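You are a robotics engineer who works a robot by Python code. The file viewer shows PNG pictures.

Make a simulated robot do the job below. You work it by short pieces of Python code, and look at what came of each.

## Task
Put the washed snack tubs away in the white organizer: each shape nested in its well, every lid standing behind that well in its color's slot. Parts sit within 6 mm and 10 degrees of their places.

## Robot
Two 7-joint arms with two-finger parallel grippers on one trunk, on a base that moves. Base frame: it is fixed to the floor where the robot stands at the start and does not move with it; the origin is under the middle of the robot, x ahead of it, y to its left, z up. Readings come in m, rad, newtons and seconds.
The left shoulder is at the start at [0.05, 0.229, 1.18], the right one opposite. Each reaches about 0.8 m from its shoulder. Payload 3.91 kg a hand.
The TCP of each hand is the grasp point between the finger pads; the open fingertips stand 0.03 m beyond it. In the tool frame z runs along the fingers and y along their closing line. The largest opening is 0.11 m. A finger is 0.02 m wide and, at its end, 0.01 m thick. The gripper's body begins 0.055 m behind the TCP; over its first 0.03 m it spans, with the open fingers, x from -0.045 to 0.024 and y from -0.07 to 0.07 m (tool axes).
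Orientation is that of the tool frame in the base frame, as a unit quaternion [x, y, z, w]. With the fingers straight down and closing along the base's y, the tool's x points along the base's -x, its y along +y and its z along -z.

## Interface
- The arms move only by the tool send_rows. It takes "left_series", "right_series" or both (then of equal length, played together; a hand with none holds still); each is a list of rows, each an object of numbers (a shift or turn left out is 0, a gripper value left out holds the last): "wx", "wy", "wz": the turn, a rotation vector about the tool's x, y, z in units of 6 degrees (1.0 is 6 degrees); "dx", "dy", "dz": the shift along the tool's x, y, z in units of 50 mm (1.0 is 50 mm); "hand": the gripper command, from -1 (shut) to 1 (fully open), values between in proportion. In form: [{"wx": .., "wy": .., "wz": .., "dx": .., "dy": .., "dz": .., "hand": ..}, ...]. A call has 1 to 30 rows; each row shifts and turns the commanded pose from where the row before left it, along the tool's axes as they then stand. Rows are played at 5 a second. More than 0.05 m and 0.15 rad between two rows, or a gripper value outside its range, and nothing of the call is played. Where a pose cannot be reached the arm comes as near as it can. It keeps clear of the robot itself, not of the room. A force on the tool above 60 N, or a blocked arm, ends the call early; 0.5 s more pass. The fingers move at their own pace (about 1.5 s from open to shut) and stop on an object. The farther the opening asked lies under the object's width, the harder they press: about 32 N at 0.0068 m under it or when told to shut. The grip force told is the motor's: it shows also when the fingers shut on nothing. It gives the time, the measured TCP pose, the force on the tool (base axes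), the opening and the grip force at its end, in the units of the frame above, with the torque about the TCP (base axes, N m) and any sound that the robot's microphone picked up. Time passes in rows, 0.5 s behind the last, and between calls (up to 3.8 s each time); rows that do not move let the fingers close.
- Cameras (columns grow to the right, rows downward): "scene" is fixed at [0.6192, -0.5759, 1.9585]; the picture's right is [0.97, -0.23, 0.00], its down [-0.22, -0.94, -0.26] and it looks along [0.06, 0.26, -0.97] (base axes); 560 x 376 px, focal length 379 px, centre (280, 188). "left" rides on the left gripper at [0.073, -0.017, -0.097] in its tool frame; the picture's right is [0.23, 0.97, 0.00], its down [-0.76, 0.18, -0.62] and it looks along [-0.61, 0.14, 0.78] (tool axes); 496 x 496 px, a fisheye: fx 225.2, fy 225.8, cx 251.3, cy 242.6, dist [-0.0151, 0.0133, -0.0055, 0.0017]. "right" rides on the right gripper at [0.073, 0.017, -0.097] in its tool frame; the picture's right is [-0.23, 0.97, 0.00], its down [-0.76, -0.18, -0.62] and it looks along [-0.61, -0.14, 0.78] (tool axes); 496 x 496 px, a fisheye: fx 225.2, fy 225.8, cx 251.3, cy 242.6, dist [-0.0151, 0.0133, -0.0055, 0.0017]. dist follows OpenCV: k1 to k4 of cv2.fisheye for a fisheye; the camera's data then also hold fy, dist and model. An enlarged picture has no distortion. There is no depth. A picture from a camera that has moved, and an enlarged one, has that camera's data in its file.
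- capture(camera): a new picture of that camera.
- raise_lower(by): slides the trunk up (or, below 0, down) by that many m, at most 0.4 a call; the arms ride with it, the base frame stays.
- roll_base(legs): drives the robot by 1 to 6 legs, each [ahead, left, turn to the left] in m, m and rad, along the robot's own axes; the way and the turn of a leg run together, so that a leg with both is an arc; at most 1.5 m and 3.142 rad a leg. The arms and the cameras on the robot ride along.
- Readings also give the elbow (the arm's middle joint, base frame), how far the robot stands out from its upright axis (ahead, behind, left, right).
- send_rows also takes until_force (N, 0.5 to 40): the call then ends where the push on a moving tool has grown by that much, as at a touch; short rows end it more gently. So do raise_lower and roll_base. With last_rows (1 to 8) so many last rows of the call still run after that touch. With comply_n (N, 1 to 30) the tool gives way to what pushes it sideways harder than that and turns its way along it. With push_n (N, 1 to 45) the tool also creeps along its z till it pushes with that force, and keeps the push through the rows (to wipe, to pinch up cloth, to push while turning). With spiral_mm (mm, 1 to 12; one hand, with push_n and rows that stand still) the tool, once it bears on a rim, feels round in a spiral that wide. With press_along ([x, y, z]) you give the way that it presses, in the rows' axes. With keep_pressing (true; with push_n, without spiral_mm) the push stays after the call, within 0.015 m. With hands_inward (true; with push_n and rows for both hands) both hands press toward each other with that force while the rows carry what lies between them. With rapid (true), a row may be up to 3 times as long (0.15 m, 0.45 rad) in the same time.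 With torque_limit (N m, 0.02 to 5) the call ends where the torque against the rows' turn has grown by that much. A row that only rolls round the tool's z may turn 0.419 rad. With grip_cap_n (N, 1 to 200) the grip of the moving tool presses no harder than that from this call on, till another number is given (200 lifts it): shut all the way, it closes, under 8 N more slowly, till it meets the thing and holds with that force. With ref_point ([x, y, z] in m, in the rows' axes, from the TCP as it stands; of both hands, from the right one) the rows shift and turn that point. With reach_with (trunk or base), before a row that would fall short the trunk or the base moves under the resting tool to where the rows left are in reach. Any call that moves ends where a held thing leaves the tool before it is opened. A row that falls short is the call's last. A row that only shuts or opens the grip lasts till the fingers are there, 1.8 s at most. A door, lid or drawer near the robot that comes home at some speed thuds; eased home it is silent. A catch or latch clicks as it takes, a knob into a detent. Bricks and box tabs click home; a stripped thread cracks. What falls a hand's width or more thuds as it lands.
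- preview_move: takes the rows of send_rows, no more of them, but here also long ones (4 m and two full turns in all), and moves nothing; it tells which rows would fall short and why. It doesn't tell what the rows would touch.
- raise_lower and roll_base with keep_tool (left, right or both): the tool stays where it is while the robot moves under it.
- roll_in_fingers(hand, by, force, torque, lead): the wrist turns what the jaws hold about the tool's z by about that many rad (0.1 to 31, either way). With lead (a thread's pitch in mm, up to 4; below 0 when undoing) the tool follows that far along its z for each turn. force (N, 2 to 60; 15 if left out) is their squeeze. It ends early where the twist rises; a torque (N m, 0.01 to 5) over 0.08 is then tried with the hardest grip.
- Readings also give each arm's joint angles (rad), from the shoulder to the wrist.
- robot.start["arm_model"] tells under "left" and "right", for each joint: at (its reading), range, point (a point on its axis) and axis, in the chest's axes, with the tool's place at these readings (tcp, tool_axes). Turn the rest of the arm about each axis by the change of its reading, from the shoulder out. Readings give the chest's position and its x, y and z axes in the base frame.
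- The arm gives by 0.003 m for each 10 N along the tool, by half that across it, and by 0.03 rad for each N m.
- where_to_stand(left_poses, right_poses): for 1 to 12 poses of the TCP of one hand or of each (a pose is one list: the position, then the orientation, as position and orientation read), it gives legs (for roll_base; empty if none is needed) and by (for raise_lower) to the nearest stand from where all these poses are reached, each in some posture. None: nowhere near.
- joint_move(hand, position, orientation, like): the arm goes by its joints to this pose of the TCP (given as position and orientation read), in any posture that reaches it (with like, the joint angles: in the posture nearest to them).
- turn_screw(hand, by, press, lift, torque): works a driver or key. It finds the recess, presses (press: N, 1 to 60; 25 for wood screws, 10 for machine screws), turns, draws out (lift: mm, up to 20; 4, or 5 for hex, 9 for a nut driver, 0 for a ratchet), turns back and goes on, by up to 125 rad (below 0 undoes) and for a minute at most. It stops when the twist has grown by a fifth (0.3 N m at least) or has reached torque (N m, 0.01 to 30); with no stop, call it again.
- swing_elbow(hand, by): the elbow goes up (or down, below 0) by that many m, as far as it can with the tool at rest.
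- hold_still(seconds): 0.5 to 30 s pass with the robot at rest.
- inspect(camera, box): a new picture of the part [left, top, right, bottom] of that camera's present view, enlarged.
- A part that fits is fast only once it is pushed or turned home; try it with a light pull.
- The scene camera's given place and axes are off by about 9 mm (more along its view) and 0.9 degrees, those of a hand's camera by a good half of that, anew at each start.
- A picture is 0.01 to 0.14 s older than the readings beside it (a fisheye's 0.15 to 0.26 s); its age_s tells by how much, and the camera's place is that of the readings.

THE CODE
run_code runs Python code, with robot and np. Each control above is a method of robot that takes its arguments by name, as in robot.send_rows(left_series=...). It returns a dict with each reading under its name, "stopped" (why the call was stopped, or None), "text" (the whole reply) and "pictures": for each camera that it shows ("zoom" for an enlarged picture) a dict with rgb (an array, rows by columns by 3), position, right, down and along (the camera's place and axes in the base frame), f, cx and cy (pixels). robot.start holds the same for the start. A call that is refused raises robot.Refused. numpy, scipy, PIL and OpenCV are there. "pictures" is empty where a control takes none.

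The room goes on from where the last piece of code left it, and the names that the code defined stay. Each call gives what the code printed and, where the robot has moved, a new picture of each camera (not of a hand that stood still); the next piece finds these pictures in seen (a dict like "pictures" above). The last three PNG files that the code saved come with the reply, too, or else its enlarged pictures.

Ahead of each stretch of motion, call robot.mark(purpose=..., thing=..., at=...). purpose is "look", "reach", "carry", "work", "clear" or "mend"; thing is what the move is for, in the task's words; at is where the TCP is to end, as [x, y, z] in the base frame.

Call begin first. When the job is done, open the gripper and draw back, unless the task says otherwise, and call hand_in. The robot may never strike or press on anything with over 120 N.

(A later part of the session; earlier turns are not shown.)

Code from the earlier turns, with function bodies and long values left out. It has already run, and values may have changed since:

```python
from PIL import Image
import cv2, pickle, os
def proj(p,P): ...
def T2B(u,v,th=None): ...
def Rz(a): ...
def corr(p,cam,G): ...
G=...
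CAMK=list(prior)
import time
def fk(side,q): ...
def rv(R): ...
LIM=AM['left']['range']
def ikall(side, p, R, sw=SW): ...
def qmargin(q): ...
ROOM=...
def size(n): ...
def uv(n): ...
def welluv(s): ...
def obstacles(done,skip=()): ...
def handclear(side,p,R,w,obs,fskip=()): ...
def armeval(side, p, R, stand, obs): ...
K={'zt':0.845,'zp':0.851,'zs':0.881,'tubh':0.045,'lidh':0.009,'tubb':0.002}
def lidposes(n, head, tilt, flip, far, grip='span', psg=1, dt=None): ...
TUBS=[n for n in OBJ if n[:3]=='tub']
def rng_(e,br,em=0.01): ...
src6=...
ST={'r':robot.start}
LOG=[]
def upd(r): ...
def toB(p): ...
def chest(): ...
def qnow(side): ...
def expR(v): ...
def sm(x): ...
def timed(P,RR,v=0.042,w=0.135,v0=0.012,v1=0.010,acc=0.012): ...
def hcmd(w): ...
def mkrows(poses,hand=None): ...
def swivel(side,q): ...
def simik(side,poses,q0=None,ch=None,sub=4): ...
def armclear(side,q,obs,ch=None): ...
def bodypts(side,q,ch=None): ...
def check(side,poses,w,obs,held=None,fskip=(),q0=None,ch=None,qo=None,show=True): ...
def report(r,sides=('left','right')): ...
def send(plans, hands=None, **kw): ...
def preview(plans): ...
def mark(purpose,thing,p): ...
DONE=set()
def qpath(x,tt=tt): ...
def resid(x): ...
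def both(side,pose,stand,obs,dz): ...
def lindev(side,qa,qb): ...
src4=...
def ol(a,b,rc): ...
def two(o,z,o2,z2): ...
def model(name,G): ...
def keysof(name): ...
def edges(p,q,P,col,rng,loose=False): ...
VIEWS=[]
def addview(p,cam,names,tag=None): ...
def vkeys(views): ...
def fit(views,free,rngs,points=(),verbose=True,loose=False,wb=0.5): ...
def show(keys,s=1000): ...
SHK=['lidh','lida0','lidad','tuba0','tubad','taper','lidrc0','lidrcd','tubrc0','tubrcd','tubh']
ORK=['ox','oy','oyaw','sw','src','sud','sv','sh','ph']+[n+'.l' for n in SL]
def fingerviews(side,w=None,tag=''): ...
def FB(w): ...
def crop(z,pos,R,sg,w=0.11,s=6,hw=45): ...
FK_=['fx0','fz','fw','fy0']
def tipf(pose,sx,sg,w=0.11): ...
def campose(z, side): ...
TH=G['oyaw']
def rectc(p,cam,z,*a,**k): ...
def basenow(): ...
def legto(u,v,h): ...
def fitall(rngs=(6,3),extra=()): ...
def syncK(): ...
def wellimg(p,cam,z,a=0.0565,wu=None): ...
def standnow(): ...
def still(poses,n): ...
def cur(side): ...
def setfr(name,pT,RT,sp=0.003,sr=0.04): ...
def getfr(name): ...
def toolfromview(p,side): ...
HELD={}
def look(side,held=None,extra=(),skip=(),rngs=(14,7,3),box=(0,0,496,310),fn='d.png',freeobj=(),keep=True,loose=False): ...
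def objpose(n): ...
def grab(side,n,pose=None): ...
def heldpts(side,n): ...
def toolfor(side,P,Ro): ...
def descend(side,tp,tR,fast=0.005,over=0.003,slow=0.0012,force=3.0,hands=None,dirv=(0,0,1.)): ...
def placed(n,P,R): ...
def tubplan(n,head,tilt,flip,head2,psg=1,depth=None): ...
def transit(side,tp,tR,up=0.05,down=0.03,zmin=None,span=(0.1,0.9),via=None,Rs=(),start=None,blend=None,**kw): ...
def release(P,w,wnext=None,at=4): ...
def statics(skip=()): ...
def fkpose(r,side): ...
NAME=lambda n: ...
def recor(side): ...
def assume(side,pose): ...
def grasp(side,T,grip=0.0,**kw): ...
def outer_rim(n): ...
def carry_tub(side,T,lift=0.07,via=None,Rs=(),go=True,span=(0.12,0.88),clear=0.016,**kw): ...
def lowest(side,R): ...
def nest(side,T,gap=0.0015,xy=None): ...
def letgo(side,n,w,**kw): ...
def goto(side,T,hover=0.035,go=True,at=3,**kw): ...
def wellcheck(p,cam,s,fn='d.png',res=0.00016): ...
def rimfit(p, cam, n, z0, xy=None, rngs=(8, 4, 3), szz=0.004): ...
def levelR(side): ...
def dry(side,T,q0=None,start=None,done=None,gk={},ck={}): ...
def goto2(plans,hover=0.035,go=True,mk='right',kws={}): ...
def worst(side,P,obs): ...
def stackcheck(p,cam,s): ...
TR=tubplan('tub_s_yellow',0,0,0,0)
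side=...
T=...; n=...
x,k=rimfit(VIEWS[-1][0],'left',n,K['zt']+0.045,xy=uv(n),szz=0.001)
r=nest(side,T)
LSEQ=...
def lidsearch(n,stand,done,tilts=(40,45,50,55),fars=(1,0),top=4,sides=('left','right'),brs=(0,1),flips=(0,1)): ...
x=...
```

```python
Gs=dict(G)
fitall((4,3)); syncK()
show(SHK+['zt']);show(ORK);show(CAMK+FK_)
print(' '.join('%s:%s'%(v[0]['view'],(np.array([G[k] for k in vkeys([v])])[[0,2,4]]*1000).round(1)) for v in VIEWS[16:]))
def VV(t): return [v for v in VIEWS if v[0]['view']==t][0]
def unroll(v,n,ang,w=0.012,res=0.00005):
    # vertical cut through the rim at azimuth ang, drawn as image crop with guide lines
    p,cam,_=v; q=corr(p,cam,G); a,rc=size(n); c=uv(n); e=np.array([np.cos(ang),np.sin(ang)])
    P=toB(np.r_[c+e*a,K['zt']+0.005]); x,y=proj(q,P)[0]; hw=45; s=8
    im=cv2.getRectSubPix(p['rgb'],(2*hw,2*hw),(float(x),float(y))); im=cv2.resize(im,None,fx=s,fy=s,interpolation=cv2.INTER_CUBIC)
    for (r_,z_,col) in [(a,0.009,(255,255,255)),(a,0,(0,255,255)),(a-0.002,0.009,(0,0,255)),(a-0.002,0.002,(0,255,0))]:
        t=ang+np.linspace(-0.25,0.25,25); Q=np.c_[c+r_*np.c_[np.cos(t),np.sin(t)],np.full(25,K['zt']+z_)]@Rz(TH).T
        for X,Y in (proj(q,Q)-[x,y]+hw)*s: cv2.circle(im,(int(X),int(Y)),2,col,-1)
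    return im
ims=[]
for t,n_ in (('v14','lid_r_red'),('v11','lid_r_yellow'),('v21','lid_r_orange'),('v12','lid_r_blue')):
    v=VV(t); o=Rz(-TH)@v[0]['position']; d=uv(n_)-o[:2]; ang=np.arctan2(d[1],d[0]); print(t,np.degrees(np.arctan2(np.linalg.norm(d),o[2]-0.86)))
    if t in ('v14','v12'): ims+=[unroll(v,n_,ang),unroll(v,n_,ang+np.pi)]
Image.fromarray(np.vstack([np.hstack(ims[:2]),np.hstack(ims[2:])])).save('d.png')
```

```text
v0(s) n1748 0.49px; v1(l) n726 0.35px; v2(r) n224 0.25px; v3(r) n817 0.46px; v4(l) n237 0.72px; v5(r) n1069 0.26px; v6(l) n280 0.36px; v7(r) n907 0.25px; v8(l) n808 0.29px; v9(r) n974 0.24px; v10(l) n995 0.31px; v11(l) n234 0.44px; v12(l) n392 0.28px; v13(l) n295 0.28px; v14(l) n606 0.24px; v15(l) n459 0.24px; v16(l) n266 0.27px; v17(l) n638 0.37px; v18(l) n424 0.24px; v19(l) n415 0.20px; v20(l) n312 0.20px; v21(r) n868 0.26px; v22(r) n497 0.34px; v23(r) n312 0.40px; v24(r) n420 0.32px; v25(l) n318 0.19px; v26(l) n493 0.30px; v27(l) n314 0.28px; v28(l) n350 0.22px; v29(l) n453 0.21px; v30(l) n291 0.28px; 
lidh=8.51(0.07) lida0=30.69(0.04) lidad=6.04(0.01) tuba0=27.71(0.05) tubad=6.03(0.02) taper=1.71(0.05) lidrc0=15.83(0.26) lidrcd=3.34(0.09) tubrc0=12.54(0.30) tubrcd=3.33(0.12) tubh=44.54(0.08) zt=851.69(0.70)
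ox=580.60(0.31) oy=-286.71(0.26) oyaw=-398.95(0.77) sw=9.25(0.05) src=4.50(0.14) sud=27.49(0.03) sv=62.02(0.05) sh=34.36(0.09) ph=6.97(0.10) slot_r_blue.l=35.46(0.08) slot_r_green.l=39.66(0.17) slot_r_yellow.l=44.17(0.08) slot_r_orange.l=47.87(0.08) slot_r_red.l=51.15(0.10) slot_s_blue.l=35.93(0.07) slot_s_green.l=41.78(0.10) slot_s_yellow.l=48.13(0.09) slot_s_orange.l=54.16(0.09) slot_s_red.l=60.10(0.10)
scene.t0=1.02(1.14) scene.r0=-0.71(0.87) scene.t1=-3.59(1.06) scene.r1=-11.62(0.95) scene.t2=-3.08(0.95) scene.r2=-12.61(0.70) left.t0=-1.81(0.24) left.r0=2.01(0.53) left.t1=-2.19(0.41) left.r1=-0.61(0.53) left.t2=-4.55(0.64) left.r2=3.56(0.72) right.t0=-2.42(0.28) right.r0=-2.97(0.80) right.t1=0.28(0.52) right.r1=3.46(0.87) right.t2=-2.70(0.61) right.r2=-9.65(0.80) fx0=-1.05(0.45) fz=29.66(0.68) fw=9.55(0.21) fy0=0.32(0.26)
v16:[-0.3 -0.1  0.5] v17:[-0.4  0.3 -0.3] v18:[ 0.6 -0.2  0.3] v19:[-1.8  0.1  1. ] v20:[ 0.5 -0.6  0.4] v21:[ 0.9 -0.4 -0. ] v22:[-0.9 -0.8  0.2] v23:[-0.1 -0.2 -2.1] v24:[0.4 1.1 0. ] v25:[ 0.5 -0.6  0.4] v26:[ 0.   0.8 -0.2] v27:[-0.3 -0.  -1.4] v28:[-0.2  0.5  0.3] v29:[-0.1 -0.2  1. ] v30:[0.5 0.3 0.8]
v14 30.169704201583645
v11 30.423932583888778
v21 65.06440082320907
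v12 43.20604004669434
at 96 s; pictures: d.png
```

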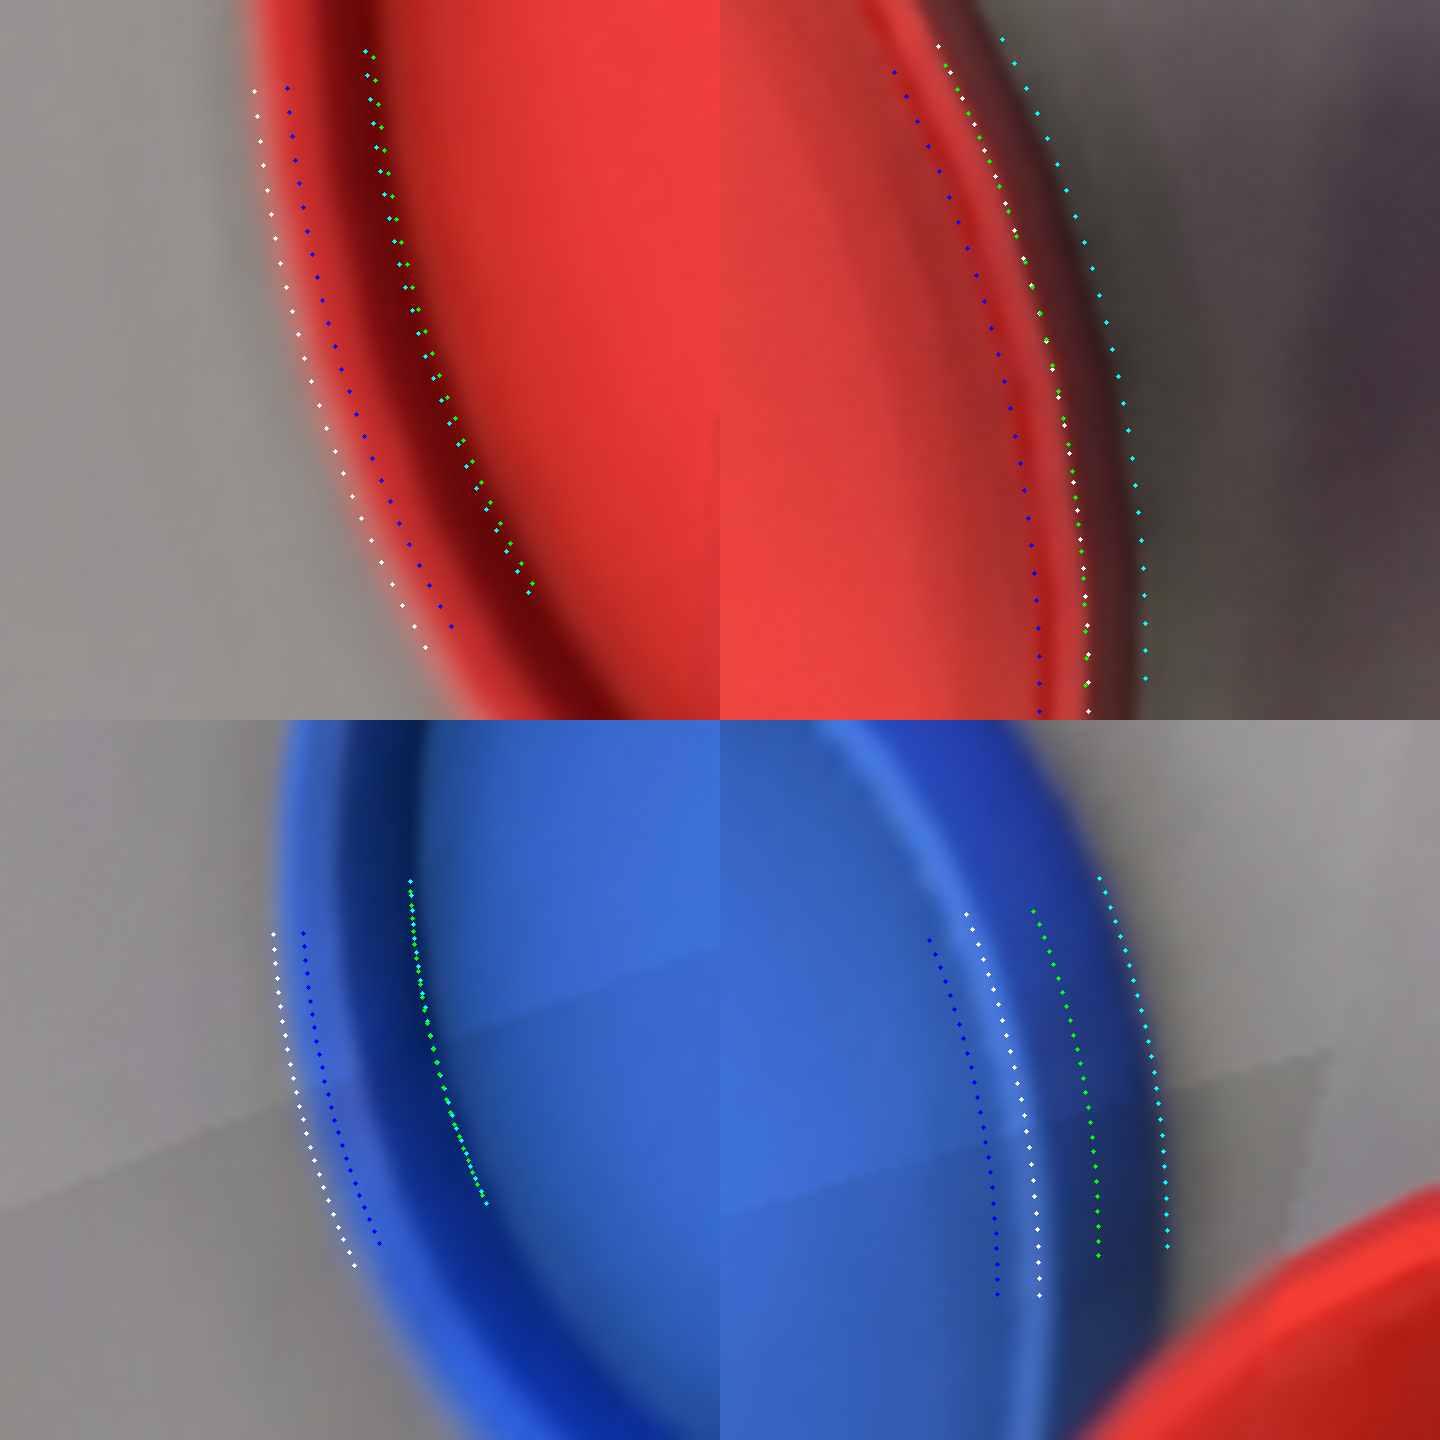

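```python
K['lidh']=0.0085
src4=src4.replace("return np.array([(-0.01 if flip else 0.01)*(1 if abs(tilt)>1e-6 else 0),0,0.03])","return np.array([G['fx0']+(-0.01 if flip else 0.01)*(1 if abs(tilt)>1e-6 else 0),0,G['fz']])"); exec(src4); open('lib4.py','w').write(src4)
src11=r'''
def lidplan(n,head,tilt,flip=1,psg=1,far=0,dt=None):
    h=np.radians(head)
    if n[4]=='s': y=G[n+'.yaw']-TH; h=y+np.round((h-y)/(np.pi/2))*np.pi/2
    grip='pinch' if n.endswith('red') else 'span'
    pk,pl,w=lidposes(n,h,np.radians(tilt),flip,far,grip,psg,dt)
    return dict(n=n,pk=pk,pl=pl,w=w,grip=grip,far=far,args=(head,tilt,flip,psg,far,dt))
def slotR(T):
    # lid frame standing in its slot, as the plan has it
    P,Ro=objpose(T['n']); return T['pl'][1]@T['pk'][1].T@Ro
def yawpath(R0,R1,sgn):
    # orientations from R0 to R1; sgn picks the long way round if needed
    v=rv(R0.T@R1); a=np.linalg.norm(v)
    if sgn and v[2]*sgn<0: v=v/a*(a-2*np.pi)
    return [R0@expR(v*f) for f in (1/3,2/3)]
def lidcarry(side,T,start,tp,tR,sgn=0,up=0.10,down=0.03,via=None,span=(0.14,0.9),**kw):
    return transit(side,tp,tR,start=start,up=up,down=down,via=via,Rs=yawpath(start[1],tR,sgn),span=span,w=0.14,**kw)
def lidhover(T): return T['pl'][0]+[0,0,K['zs']-K['zp']+0.010],T['pl'][1]
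def drylid(side,T,done=None,q0=None,start=None,gk={},ck={},qo=None):
    done=DONE if done is None else done; n=T['n']; gk=dict(gk); st=start or cur(side)
    P=transit(side,T['pk'][0]+[0,0,0.035],T['pk'][1],start=st,Rs=yawpath(st[1],T['pk'][1],gk.pop('sgn',0)),**{**dict(up=0.05,down=0.03),**gk})+[T['pk']]
    q,_=check(side,P,T['w'],obstacles(done,[n]),q0=q0,fskip=('table',),qo=qo)
    old=HELD.get(side); grab(side,n,T['pk']); hp=heldpts(side,n); HELD[side]=old
    P2=lidcarry(side,T,T['pk'],*lidhover(T),**ck)+[T['pl']]
    q,_=check(side,P2,T['w']-0.014,obstacles(done,[n]),q0=q,held=hp,qo=qo); return q,P+P2[1:]
'''
exec(src11); open('lib11.py','w').write(src11)
done=set(TUBS)|{'lid_r_blue','lid_s_blue','lid_s_green'}
for a in [(-60,52,1,-1),(-45,52,1,-1),(-30,52,1,-1),(-30,52,1,1),(-75,52,1,-1)]:
    print(a); T=lidplan('lid_r_red',*a); print(T['pk'][0],T['pl'][0]); q,P=drylid('left',T,done); preview({'left':P})
```

```text
(-60, 52, 1, -1)
[0.9179 0.1066 0.8812] [0.7311 0.0767 0.9276]
left 16 rows | body 0.035 table@16 | fing -0.005 tub_r_blue@0 | arm 0.079 poles@11 | torso 0.124 @16 | other 0.181 @2 | jm 0.519 q4@16 | err 0.000
   swivel [86, 86, 84, 80, 73, 66] 61 q_end [ 0.98  0.13 -1.13  0.55 -1.31  0.62 -1.16]
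left 24 rows | body 0.025 tub_r_blue@24 | fing 0.010 table@0 | arm 0.097 clearbox@1 | torso 0.124 @0 | other 0.259 @22 | jm 0.404 q5@24 | err 0.000
   held 7 15 32 53 68 80 89 95 98 98 98 96 91 88 84 82 79 70 60 49 40 31 18 10 -5
   swivel [61, 67, 75, 82, 88, 95, 101, 106, 106] 106 q_end [ 1.46  0.12 -2.08  1.68 -2.46  1.26 -1.16]
  preview: every row is in reach
(-45, 52, 1, -1)
[0.9235 0.0933 0.8812] [0.7311 0.0767 0.9276]
left 17 rows | body 0.035 table@17 | fing -0.005 tub_r_blue@0 | arm 0.081 poles@12 | torso 0.129 @17 | other 0.181 @2 | jm 0.563 q2@0 | err 0.000
   swivel [86, 86, 84, 81, 77, 76] 73 q_end [ 1.01  0.17 -1.38  0.74 -1.7   0.34 -0.38]
left 25 rows | body 0.025 tub_r_blue@25 | fing 0.010 table@0 | arm 0.101 lid_s_yellow@0 | torso 0.129 @0 | other 0.259 @23 | jm 0.399 q3@25 | err 0.000
   held 7 15 33 54 68 81 90 96 100 101 101 100 98 93 89 86 83 80 73 63 51 40 31 18 10 -5
   swivel [73, 77, 82, 88, 93, 99, 106, 112, 113] 113 q_end [ 1.53  0.07 -2.17  1.68 -2.4   1.2  -1.08]
  preview: every row is in reach
(-30, 52, 1, -1)
[0.9324 0.0818 0.8812] [0.7311 0.0767 0.9276]
left 19 rows | body 0.035 table@19 | fing -0.005 tub_r_blue@0 | arm 0.085 poles@13 | torso 0.120 @19 | other 0.181 @2 | jm 0.247 q5@15 | err 0.000
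   swivel [86, 86, 85, 82, 77, 70, 72] 72 q_end [ 1.01  0.1  -1.41  0.75 -2.52  0.38  0.59]
left 27 rows | body 0.025 tub_r_blue@27 | fing 0.010 table@0 | arm 0.098 slot_r_red@0 | torso 0.120 @0 | other 0.259 @25 | jm 0.325 q3@27 | err 0.000
   held 7 15 32 53 67 80 87 92 99 104 105 104 103 103 99 94 91 87 84 81 74 63 51 40 31 18 10 -5
   swivel [72, 73, 82, 90, 96, 102, 108, 114, 119, 119] 119 q_end [ 1.59  0.03 -2.24  1.68 -2.36  1.14 -1.02]
  preview: every row is in reach
(-30, 52, 1, 1)
[0.9862 0.1749 0.8812] [ 0.7311 -0.0308  0.9276]
left 20 rows | body 0.035 table@20 | fing -0.005 tub_r_blue@0 | arm 0.078 poles@14 | torso 0.121 @20 | other 0.181 @2 | jm 0.325 q4@20 | err 0.000
   swivel [86, 87, 86, 84, 81, 76, 76] 67 q_end [ 1.05  0.07 -1.22  0.36 -1.58  0.32 -0.56]
left 28 rows | body 0.024 lid_s_green@28 | fing 0.010 table@0 | arm 0.092 clearbox@1 | torso 0.094 @28 | other 0.175 @26 | jm 0.136 q2@28 | err 0.000
   held 7 15 31 56 76 83 80 73 66 59 53 48 45 42 41 41 42 44 46 44 41 39 38 38 38 31 18 10 -5
   swivel [67, 78, 83, 88, 93, 99, 104, 110, 116, 115] 115 q_end [ 1.5  -0.26 -2.16  1.31 -2.21  1.16 -1.16]
  preview: every row is in reach
(-75, 52, 1, -1)
[0.9159 0.121  0.8812] [0.7311 0.0767 0.9276]
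left 16 rows | body 0.035 table@16 | fing -0.005 tub_r_blue@0 | arm 0.081 poles@10 | torso 0.115 @16 | other 0.181 @2 | jm 0.110 q4@16 | err 0.011
   swivel [86, 86, 84, 78, 67, 61] 59 q_end [ 1.08 -0.   -1.06  0.15 -1.11  0.95 -1.65]
left 23 rows | body 0.025 tub_r_blue@23 | fing 0.010 table@0 | arm 0.084 clearbox@0 | torso 0.115 @0 | other 0.259 @21 | jm 0.097 q4@2 | err 0.008
   held 7 15 32 53 68 80 89 94 96 95 94 91 87 83 81 77 68 58 48 39 31 18 10 -5
   swivel [59, 62, 72, 80, 87, 94, 101, 103] 103 q_end [ 1.42  0.14 -2.04  1.68 -2.48  1.28 -1.19]
  preview: left hand would fall short: row 8 (row 8: joint 4 at its end (1 is at the shoulder); short by 0.025 m and 0.0 rad; another posture of the arm reaches the last pose; with reach_with the robot looks for a place from which the rows are in reach)
at 96 s; pictures: scene
```

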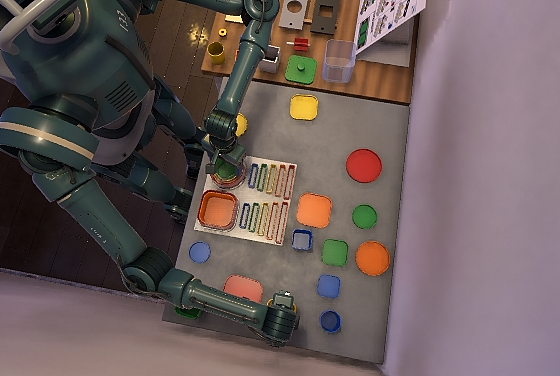

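```python
def golid(side,T,hover=0.035,go=True,at=3,sgn=0,**kw):
    st=cur(side); kw={**dict(up=0.05,down=0.03),**kw}
    P=transit(side,T['pk'][0]+[0,0,hover],T['pk'][1],Rs=yawpath(st[1],T['pk'][1],sgn),**kw)
    check(side,P,T['w'],obstacles(DONE))
    if preview({side:P})!='every row is in reach' or not go: return None
    mark('reach',NAME(T['n']),T['pk'][0])
    return send({side:still(P,3)},{side:{at:T['w']}})
TL=lidplan('lid_r_red',-52,52,1,-1)
r=golid('left',TL,hover=0.04)
if r:
    look('left',freeobj=['lid_r_red'],fn='d2.png')
    side='right'; n='tub_s_yellow'; T=TR; look(side,freeobj=[n],fn=None)
    r=grasp(side,T)
    if r['right_opening']>0.072: carry_tub(side,T,lift=0.07,via=[(0.77,-0.17,0.988)],blend=0.08,clear=0.013,go=False)
```

```text
left 16 rows | body 0.071 lid_r_red@16 | fing -0.001 tub_r_green@0 | arm 0.083 poles@12 | torso 0.141 @16 | other 0.181 @2 | jm 0.563 q2@0 | err 0.000
   swivel [86, 86, 84, 81, 77, 72] 71 q_end [ 1.04  0.25 -1.32  0.86 -1.59  0.47 -0.55]
  preview: every row is in reach
t 99.6 stopped: None chest [0.256  0.1126 1.2706] ["left joints allow a turn about the tool's z of: [2.443, -3.491]"]
  left p [0.9183 0.0998 0.9232] F [0.3, 0.5, -0.5] open 0.0159 grip 0.2 q [ 1.044  0.26  -1.318  0.88  -1.614  0.469 -0.527] sw 72 elbow [0.5911 0.3818 1.1188]
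   off left [-2.1418  0.478   2.0396] mm [0.25 0.01 0.17] deg
v31(l) n845 0.42px; 
  tool [0.9185 0.0997 0.9236] vs reading [ 0.1501 -0.0989  0.397 ] mm [-0.22 -0.12 -0.1 ] deg
v32(r) n412 0.32px; 
  tool [ 0.7966 -0.3521  0.9565] vs reading [-1.0212  1.7702  1.9981] mm [-0.05 -0.23 -0.04] deg
t 102.3 stopped: None chest [0.256  0.1126 1.2706] ["right joints allow a turn about the tool's z of: [3.316, -2.967]"]
  right p [ 0.797  -0.3539  0.9179] F [0.0, -0.4, 1.1] open 0.0787 grip 32.4 q [ 0.913  0.579 -0.524  0.78   0.75  -1.576 -0.147] sw 46 elbow [ 0.5028 -0.2932  1.1221]
   off right [-0.0359 -1.3284 -0.9573] mm [-0.16  0.2   0.04] deg
right 15 rows | body 0.022 wallR@0 | fing 0.038 wallR@0 | arm 0.045 wallR@1 | torso 0.155 @8 | other 0.197 @8 | jm 0.030 q6@14 | err 0.000
   held 7 15 27 43 58 62 39 25 28 38 29 22 23 22 20 14
   swivel [45, 44, 42, 46, 53, 54] 54 q_end [ 0.5   0.77 -0.72  2.28  0.99 -1.96  1.02]
  preview: every row is in reach
at 102 s; pictures: scene, right, left, d2.png
```

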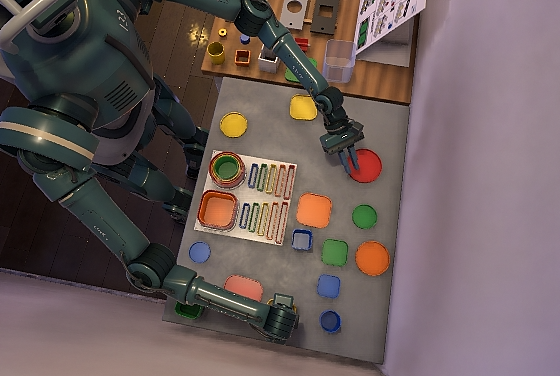

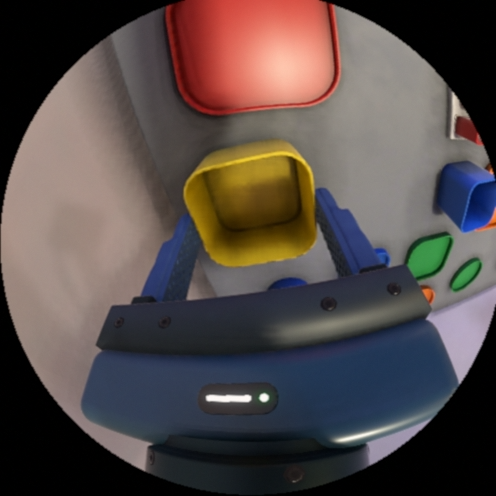

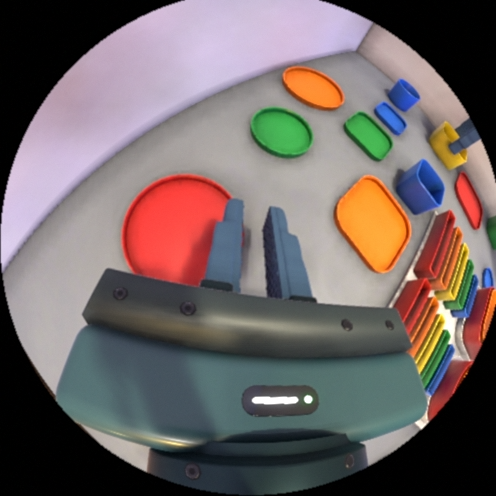

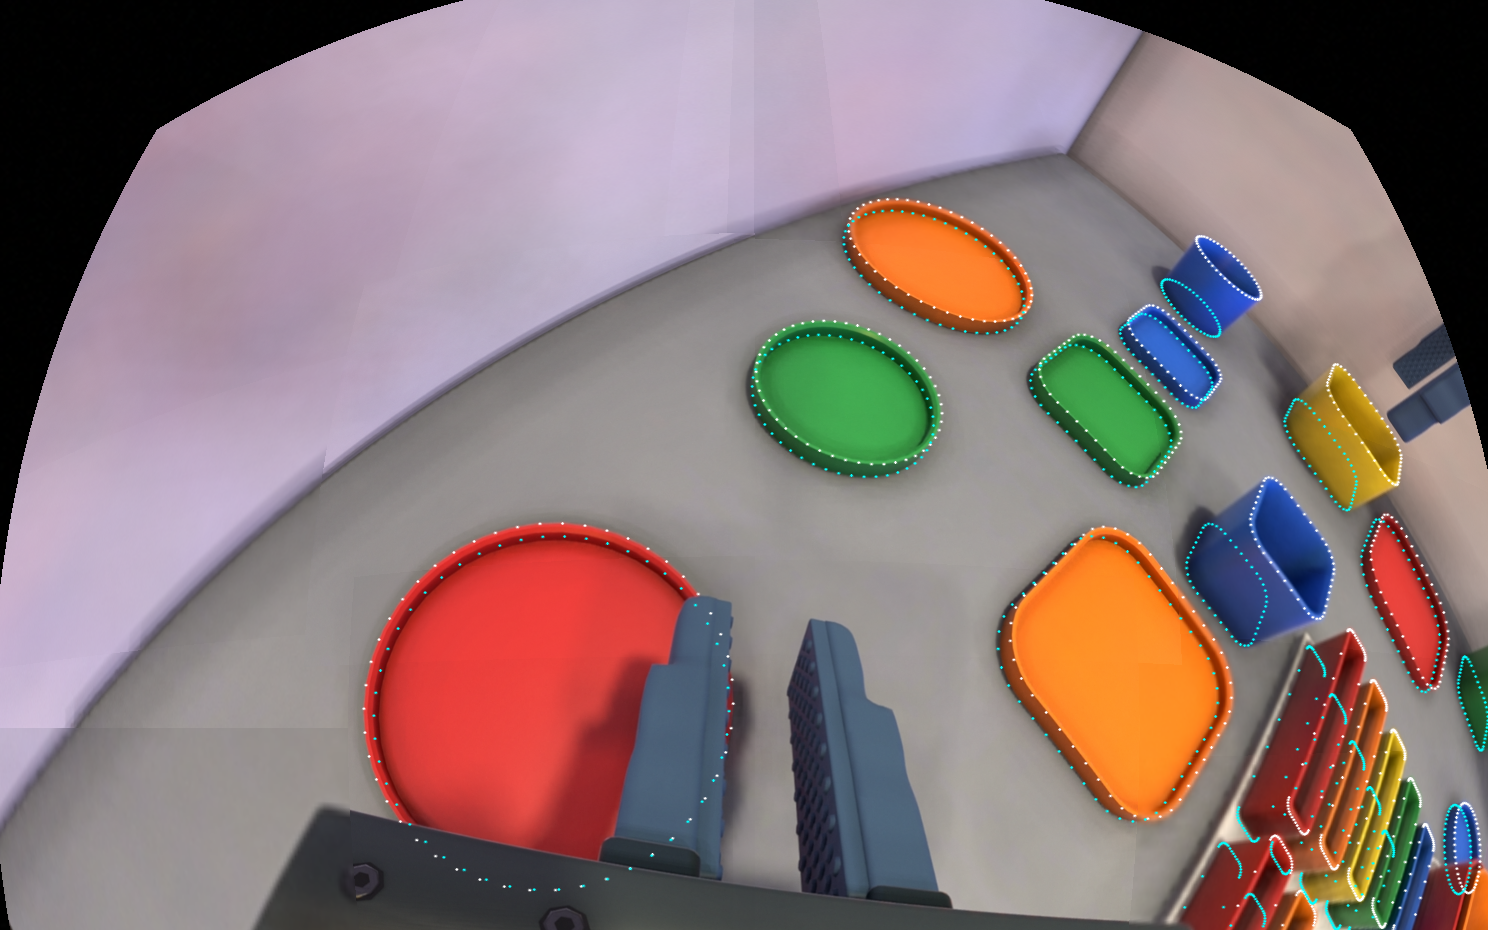

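```python
ROOM0=[('wallR',0.5,-0.952,0,2,0.5,0,0,3),('wallF',1.618,0,0,0.5,2,0,0,3),('table',0.788,-0.037,0,0.31,0.39,0,0.81,K['zt']),('side',0.75,0.87,0,0.35,0.5,0,0.8,0.85),
 ('stuff',0.68,0.69,0,0.26,0.305,0,0.8,0.94),('pole',0.598,0.511,0,0.015,0.015,0.015,0.8,0.95),('rod',0.501,0.577,0,0.012,0.012,0.012,0.8,1.03),('clearbox',0.847,0.44,0,0.05,0.055,0,0.8,0.945),('sheet',1.0,0.71,0,0.12,0.3,0,0.8,1.15)]
ROOM[:]=ROOM0
r=carry_tub(side,T,lift=0.07,via=[(0.77,-0.17,0.988)],blend=0.08,clear=0.013)
if r: p=look(side,held=n)
```

```text
right 15 rows | body 0.029 wallR@0 | fing 0.037 table@0 | arm 0.052 wallR@1 | torso 0.155 @8 | other 0.197 @8 | jm 0.030 q6@14 | err 0.000
   held 0 8 24 43 58 62 39 25 28 38 29 22 23 22 20 14
   swivel [45, 44, 42, 46, 53, 54] 54 q_end [ 0.5   0.77 -0.72  2.28  0.99 -1.96  1.02]
  preview: every row is in reach
t 106.0 stopped: None chest [0.2568 0.1121 1.272 ] ["right joints allow a turn about the tool's z of: [1.92, -4.189]"]
  right p [ 0.5685 -0.1012  0.9866] F [-0.8, 1.1, -0.6] open 0.0787 grip 32.0 q [ 0.745  0.902 -1.014  2.278  1.117 -1.773  1.131] sw 68 elbow [ 0.424  -0.361   1.1277]
   off right [ 0.8991 -0.2012 -1.9276] mm [-0.27  0.18  0.13] deg
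v33(r) n430 0.31px; 
  tool [ 0.5675 -0.1001  0.988 ] vs reading [-0.9343  1.021   1.4247] mm [ 0.08  0.13 -0.11] deg
v33(r) n38 0.23px; 
  held: change [ 0.3691 -0.2198  0.4857] mm [-0.01 -0.57  0.39] deg; sd [ 0.6  0.3  0.4 10.2 11.1  8.2] 
  at [ 0.5686 -0.1006  0.9213] normal [-0.0046  0.0035  1.    ] xaxis [1.     0.0066 0.0045]
at 106 s; pictures: scene, right, d.png
```

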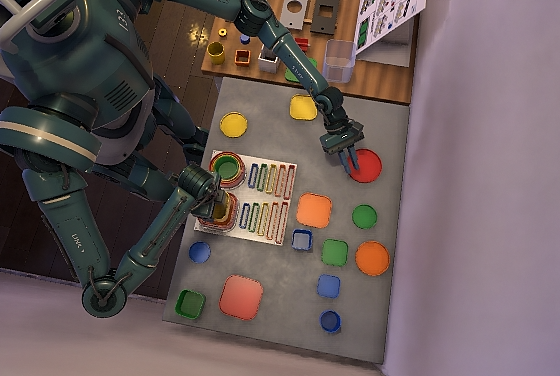

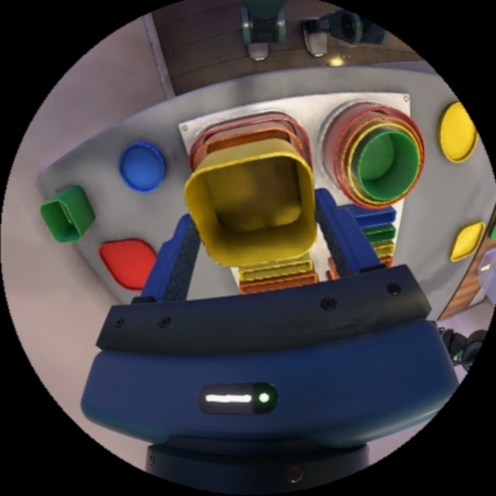

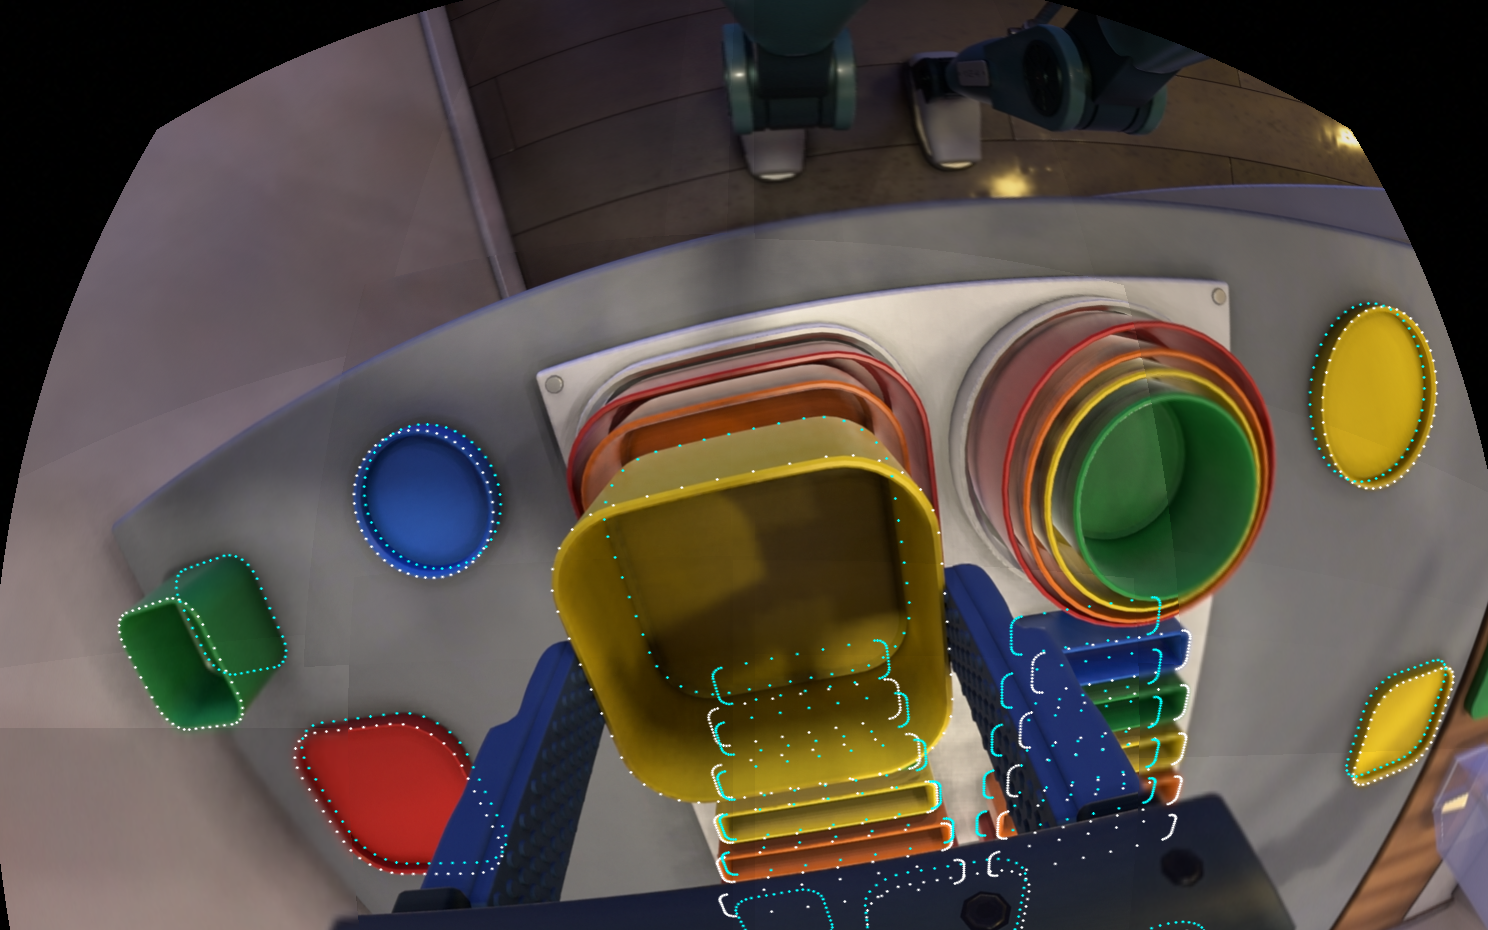

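```python
print(ST['r']['stands out'])
LOGY=LOG[-1]
mark('carry',NAME(n),T['pl'][0])
r=nest(side,T)
if not r['stopped']:
    letgo(side,n,0.089); placed(n,np.r_[welluv('s'),K['zp']+0.008],Rz(0))
    p=look(side,fn=None); stackcheck(p,side,'s')
src12=r'''
LM={'m':0.25,'k':0.5}
def simik(side,poses,q0=None,ch=None,sub=4):
    c,Rc=ch or chest(); q=np.array(qnow(side) if q0 is None else q0,float); out=[(q.copy(),0)]
    for i in range(1,len(poses)):
        for k in range(1,sub+1):
            f=k/sub; pt=Rc.T@(poses[i-1][0]*(1-f)+poses[i][0]*f-c); Rt=Rc.T@poses[i-1][1]@expR(rv(poses[i-1][1].T@poses[i][1])*f)
            for it in range(3):
                p,R,pts,ax=fk(side,q); J=np.vstack([np.cross(ax,p-pts).T,0.3*ax.T]); e=np.r_[pt-p,0.3*rv(Rt@R.T)]
                Wt=np.ones(7)
                for _ in range(3):
                    dq=Wt*(J.T@np.linalg.solve((J*Wt)@J.T+1e-4*np.eye(6),e))
                    bad=((q+dq>LIM[:,1]-0.03)&(dq>0))|((q+dq<LIM[:,0]+0.03)&(dq<0))
                    if not (bad&(Wt>0)).any(): break
                    Wt[bad]=0
                if it==0:
                    g=np.maximum(LM['m']-(q-LIM[:,0]),0)-np.maximum(LM['m']-(LIM[:,1]-q),0); nv=np.linalg.svd(J)[2][-1]
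                    dq=dq+nv*np.clip(nv@g*LM['k']*4/sub,-0.08,0.08)
                q=q+dq
        out.append((q.copy(),np.linalg.norm(e)))
    return out
'''
exec(src12); open('lib12.py','w').write(src12)
for m_,k_ in [(0,0),(0.25,0.5),(0.25,1.5),(0.3,0.5),(0.3,1.5),(0.35,0.5),(0.4,0.2)]:
    LM.update(m=m_,k=k_); print(m_,k_,[int(round(swivel(s,simik(s,P,q0,ch,sub=2)[-1][0])-swivel(s,qe))) for s,P,q0,ch,qe,_ in LOG if len(P)>12])
print([(s[0],int(swivel(s,qe)),round(float(qmargin(qe).min()),2),int(qmargin(qe).argmin()+1)) for s,P,q0,ch,qe,_ in LOG if len(P)>12])
```

```text
[0.695, 0.295, 0.359, 0.53]
  drop left 7.2 mm
t 108.9 stopped: None chest [0.2568 0.1121 1.272 ] ["right joints allow a turn about the tool's z of: [2.094, -4.189]"]
  right p [ 0.5688 -0.1017  0.9391] F [-1.0, 0.1, -0.8] open 0.0787 grip 32.4 q [ 0.66   0.899 -1.07   2.203  0.998 -1.658  1.086] sw 69 elbow [ 0.4158 -0.3574  1.1143]
   off right [ 0.9327 -0.9294 -0.8687] mm [ 0.26 -0.16 -0.07] deg
   to target (reading) [ 0.9327 -0.9294 -0.8687]
t 109.5 stopped: None chest [0.2568 0.1121 1.272 ] ["right joints allow a turn about the tool's z of: [2.094, -4.189]"]
  right p [ 0.5683 -0.1016  0.939 ] F [-0.3, 0.0, -0.7] open 0.0883 grip 0.1 q [ 0.658  0.901 -1.072  2.204  0.998 -1.658  1.086] sw 70 elbow [ 0.4121 -0.357   1.1145]
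v34(r) n302 0.37px; 
  tool [ 0.5681 -0.1013  0.9398] vs reading [-0.1809  0.3049  0.8323] mm [-0.14  0.01 -0.01] deg
   tub_s_red [-0.4  1.2] rim 45.6 yaw -0.2 68
   tub_s_orange [ 0.5 -0.4] rim 49.8 yaw -0.2 73
   tub_s_yellow [0.6 0.1] rim 53.5 yaw -0.4 86
0 0 [97, -1, 0, -1, 1, 0, 1, 0, 0, 1, 0, 0, 0, 0, -1, 0, 0, 0, 0, 0, -14, 0]
0.25 0.5 [111, -1, -1, -1, 0, -2, 1, 0, 3, 1, 0, 0, 0, 5, -1, 0, 0, 0, 0, 0, 0, 0]
0.25 1.5 [113, -2, -2, -1, 0, -5, -1, 0, 7, 2, 0, 1, 0, 7, -1, 0, 0, 0, 0, 0, 2, 1]
0.3 0.5 [112, -2, -5, -2, 0, -4, 0, 0, 5, 2, 1, 3, 1, 9, -1, 0, 0, 0, 0, 0, 4, 2]
0.3 1.5 [113, -4, -10, -5, 0, -7, -2, 0, 9, 4, 2, 4, 3, 12, -1, 0, 0, 0, 0, 0, 5, 3]
0.35 0.5 [112, -3, -8, -4, 0, -4, 0, 1, 6, 2, 3, 7, 4, 14, -1, 0, 0, 0, 0, 0, 7, 5]
0.4 0.2 [106, -2, -5, -3, 0, -3, 1, 1, 4, 2, 3, 8, 5, 13, -1, 0, 0, 0, 0, 0, 3, 5]
[('r', -139, 0.06, 2), ('l', 83, 0.21, 2), ('l', 82, 0.25, 2), ('l', 80, 0.59, 2), ('l', 76, 0.18, 2), ('l', 76, 0.16, 2), ('l', 73, 0.73, 2), ('l', 65, 0.31, 5), ('l', 63, 0.15, 5), ('l', 95, 0.17, 4), ('r', 46, 0.54, 6), ('r', 41, 0.2, 4), ('r', 42, 0.27, 4), ('r', 45, 0.34, 6), ('l', 86, 0.56, 2), ('l', 86, 0.55, 2), ('l', 88, 0.74, 2), ('l', 86, 0.57, 2), ('l', 86, 0.56, 2), ('l', 71, 0.66, 2), ('r', 68, 0.23, 6), ('r', 69, 0.31, 4)]
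at 110 s; pictures: scene, right, 717_zoom.png, 718_zoom.png, 719_zoom.png
```

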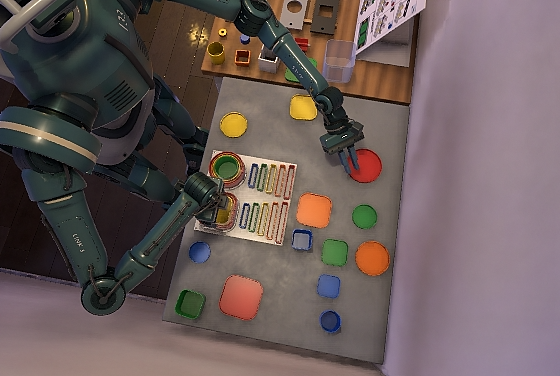

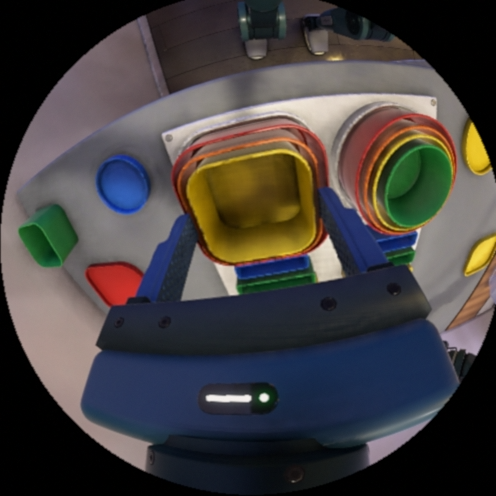

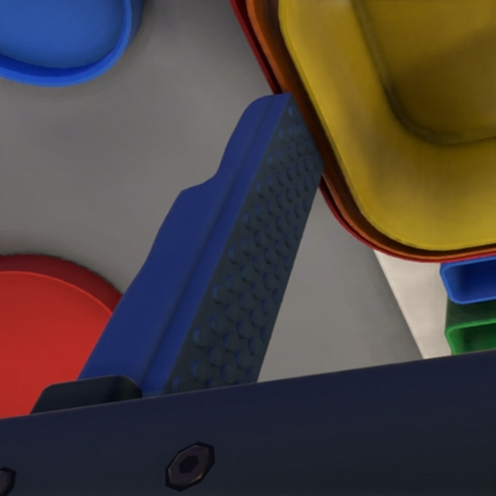

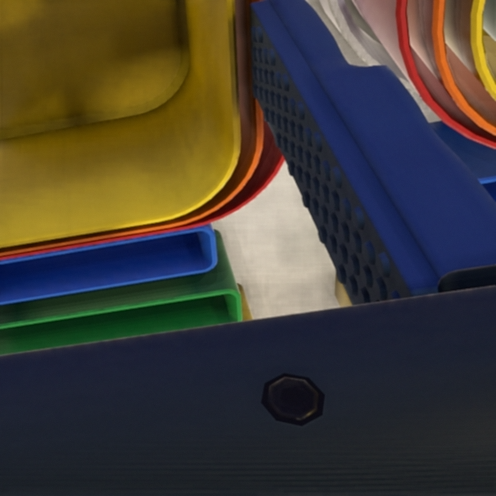

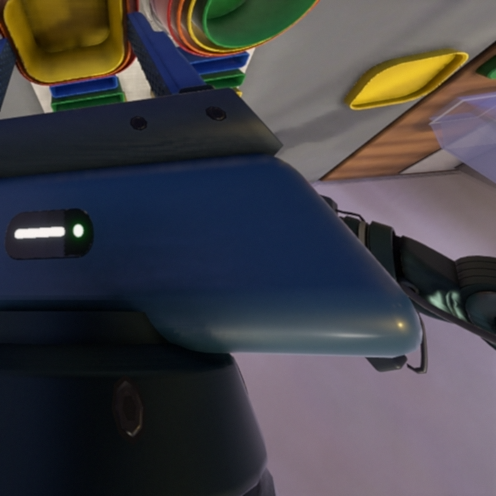

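```python
LM.update(m=0,k=0)
src6b=src6[src6.index('def armclear'):src6.index('def bodypts')].replace('[.058,.05,.047,.045,.045,.047,.055,.055,.058]','[.068,.05,.047,.045,.045,.047,.055,.055,.068]'); exec(src6b)
def quick(side,P,q0,w,obs,fskip=()):
    qs=simik(side,P,q0,sub=2); a=min(armclear(side,q,obs)[0] for q,e in qs); jm=min(qmargin(q).min() for q,e in qs); tor=min(armclear(side,q,obs[:1])[2] for q,e in qs[::2])
    h=min(handclear(side,p,R,w,obs,fskip)[0] for p,R in P[::2]+[P[-1]])
    return qs[-1][0],dict(arm=a,jm=jm,hand=h,tor=tor,err=max(e for q,e in qs),sw=swivel(side,qs[-1][0]))
def withswivel(side,q,sw):
    p,R,_,_=fk(side,q); Q=ikall(side,p,R,np.radians([sw]))[0][0]; return Q[0 if q[5]<0 else 1]
def fmt(d): return ' '.join('%s=%.3f'%(k,v) if k!='sw' else 'sw=%.0f'%v for k,v in d.items())
n='tub_s_green'; obs=obstacles(DONE,[n]); res=[]; t=time.time()
for head in (-7,-97):
  for tilt in (15,25,35,45):
    for h2 in (0,90):
      T=tubplan(n,head,tilt,0,h2)
      for sw0 in (None,55):
        q0=qnow('right') if sw0 is None else withswivel('right',qnow('right'),sw0)
        P=transit('right',T['pk'][0]+[0,0,0.03],T['pk'][1],up=0.03,down=0.0,zmin=0.965,span=(0.03,0.8))+[T['pk']]
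        q,d1=quick('right',P,q0,T['w'],obs)
        P2=transit('right',T['pl'][0]+[0,0,0.05],T['pl'][1],start=T['pk'],up=0.075,down=0.012,span=(0.2,0.95))+[T['pl']]
        q,d2=quick('right',P2,q,T['w']-0.016,obs)
        print(head,tilt,h2,sw0,'|',fmt(d1),'|',fmt(d2))
print(time.time()-t)
```

```text
-7 15 0 None | arm=-0.045 jm=0.195 hand=0.014 tor=0.185 err=0.000 sw=121 | arm=-0.045 jm=0.031 hand=0.014 tor=0.144 err=0.002 sw=69
-7 15 0 55 | arm=-0.043 jm=0.129 hand=0.014 tor=0.163 err=0.000 sw=130 | arm=-0.042 jm=0.031 hand=0.014 tor=0.144 err=0.017 sw=134
-7 15 90 None | arm=-0.045 jm=0.195 hand=0.014 tor=0.185 err=0.000 sw=121 | arm=-0.046 jm=0.214 hand=0.014 tor=0.194 err=0.000 sw=75
-7 15 90 55 | arm=-0.043 jm=0.129 hand=0.014 tor=0.163 err=0.000 sw=130 | arm=-0.042 jm=0.059 hand=0.014 tor=0.191 err=0.000 sw=136
-7 25 0 None | arm=-0.046 jm=0.140 hand=0.016 tor=0.185 err=0.000 sw=129 | arm=-0.046 jm=0.051 hand=0.016 tor=0.137 err=0.034 sw=71
-7 25 0 55 | arm=-0.046 jm=0.134 hand=0.016 tor=0.163 err=0.000 sw=137 | arm=-0.044 jm=0.023 hand=0.016 tor=0.137 err=0.034 sw=138
-7 25 90 None | arm=-0.046 jm=0.140 hand=0.016 tor=0.185 err=0.000 sw=129 | arm=-0.046 jm=0.205 hand=0.016 tor=0.189 err=0.000 sw=72
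-7 25 90 55 | arm=-0.046 jm=0.134 hand=0.016 tor=0.163 err=0.000 sw=137 | arm=-0.040 jm=0.030 hand=0.016 tor=0.168 err=0.000 sw=151
-7 35 0 None | arm=-0.046 jm=0.088 hand=0.017 tor=0.185 err=0.000 sw=134 | arm=-0.046 jm=0.045 hand=0.017 tor=0.117 err=0.049 sw=71
-7 35 0 55 | arm=-0.045 jm=0.088 hand=0.017 tor=0.163 err=0.000 sw=140 | arm=-0.043 jm=0.045 hand=0.017 tor=0.117 err=0.049 sw=56
-7 35 90 None | arm=-0.046 jm=0.088 hand=0.017 tor=0.185 err=0.000 sw=134 | arm=-0.042 jm=0.087 hand=0.017 tor=0.182 err=0.000 sw=147
-7 35 90 55 | arm=-0.045 jm=0.088 hand=0.017 tor=0.163 err=0.000 sw=140 | arm=-0.042 jm=0.052 hand=0.017 tor=0.193 err=0.000 sw=139
-7 45 0 None | arm=-0.046 jm=0.052 hand=0.019 tor=0.185 err=0.000 sw=140 | arm=-0.046 jm=0.034 hand=0.019 tor=0.088 err=0.052 sw=72
-7 45 0 55 | arm=-0.046 jm=0.052 hand=0.019 tor=0.163 err=0.000 sw=146 | arm=-0.045 jm=0.034 hand=0.019 tor=0.088 err=0.052 sw=62
-7 45 90 None | arm=-0.046 jm=0.052 hand=0.019 tor=0.185 err=0.000 sw=140 | arm=-0.046 jm=0.206 hand=0.019 tor=0.198 err=0.000 sw=94
-7 45 90 55 | arm=-0.046 jm=0.052 hand=0.019 tor=0.163 err=0.000 sw=146 | arm=-0.046 jm=0.206 hand=0.019 tor=0.197 err=0.000 sw=103
-97 15 0 None | arm=-0.045 jm=0.227 hand=0.059 tor=0.185 err=0.000 sw=101 | arm=-0.045 jm=0.031 hand=0.059 tor=0.144 err=0.001 sw=70
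-97 15 0 55 | arm=-0.010 jm=0.104 hand=0.059 tor=0.163 err=0.000 sw=72 | arm=-0.015 jm=0.031 hand=0.059 tor=0.144 err=0.001 sw=57
-97 15 90 None | arm=-0.045 jm=0.227 hand=0.059 tor=0.185 err=0.000 sw=101 | arm=-0.045 jm=-0.954 hand=0.059 tor=-0.054 err=0.153 sw=-19
-97 15 90 55 | arm=-0.010 jm=0.104 hand=0.059 tor=0.163 err=0.000 sw=72 | arm=-0.017 jm=-0.454 hand=0.059 tor=-0.030 err=0.218 sw=-73
-97 25 0 None | arm=-0.040 jm=0.206 hand=0.075 tor=0.185 err=0.000 sw=95 | arm=-0.041 jm=0.041 hand=0.075 tor=0.116 err=0.029 sw=73
-97 25 0 55 | arm=-0.018 jm=0.030 hand=0.075 tor=0.163 err=0.000 sw=76 | arm=-0.020 jm=0.041 hand=0.075 tor=0.116 err=0.029 sw=63
-97 25 90 None | arm=-0.040 jm=0.206 hand=0.075 tor=0.185 err=0.000 sw=95 | arm=-0.041 jm=0.033 hand=0.075 tor=0.021 err=0.189 sw=-133
-97 25 90 55 | arm=-0.018 jm=0.030 hand=0.075 tor=0.163 err=0.000 sw=76 | arm=-0.025 jm=-1.541 hand=0.075 tor=0.014 err=0.221 sw=-5
-97 35 0 None | arm=-0.031 jm=0.035 hand=0.070 tor=0.185 err=0.000 sw=90 | arm=-0.032 jm=0.034 hand=0.069 tor=0.095 err=0.045 sw=74
-97 35 0 55 | arm=-0.031 jm=0.030 hand=0.070 tor=0.163 err=0.000 sw=90 | arm=-0.032 jm=0.034 hand=0.069 tor=0.095 err=0.045 sw=74
-97 35 90 None | arm=-0.031 jm=0.035 hand=0.070 tor=0.185 err=0.000 sw=90 | arm=-0.071 jm=0.040 hand=0.069 tor=0.202 err=0.485 sw=113
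-97 35 90 55 | arm=-0.031 jm=0.030 hand=0.070 tor=0.163 err=0.000 sw=90 | arm=-0.161 jm=-0.125 hand=0.069 tor=0.154 err=0.449 sw=56
-97 45 0 None | arm=-0.029 jm=0.030 hand=0.053 tor=0.179 err=0.000 sw=101 | arm=-0.030 jm=0.052 hand=0.053 tor=0.075 err=0.055 sw=83
-97 45 0 55 | arm=-0.029 jm=0.030 hand=0.053 tor=0.163 err=0.000 sw=101 | arm=-0.030 jm=0.052 hand=0.053 tor=0.075 err=0.055 sw=83
-97 45 90 None | arm=-0.029 jm=0.030 hand=0.053 tor=0.179 err=0.000 sw=101 | arm=-0.060 jm=-0.177 hand=0.053 tor=0.143 err=0.425 sw=113
-97 45 90 55 | arm=-0.029 jm=0.030 hand=0.053 tor=0.163 err=0.000 sw=101 | arm=-0.117 jm=-0.118 hand=0.053 tor=0.179 err=0.405 sw=100
8.974478960037231
at 110 s; pictures: none, as the robot has not moved
```

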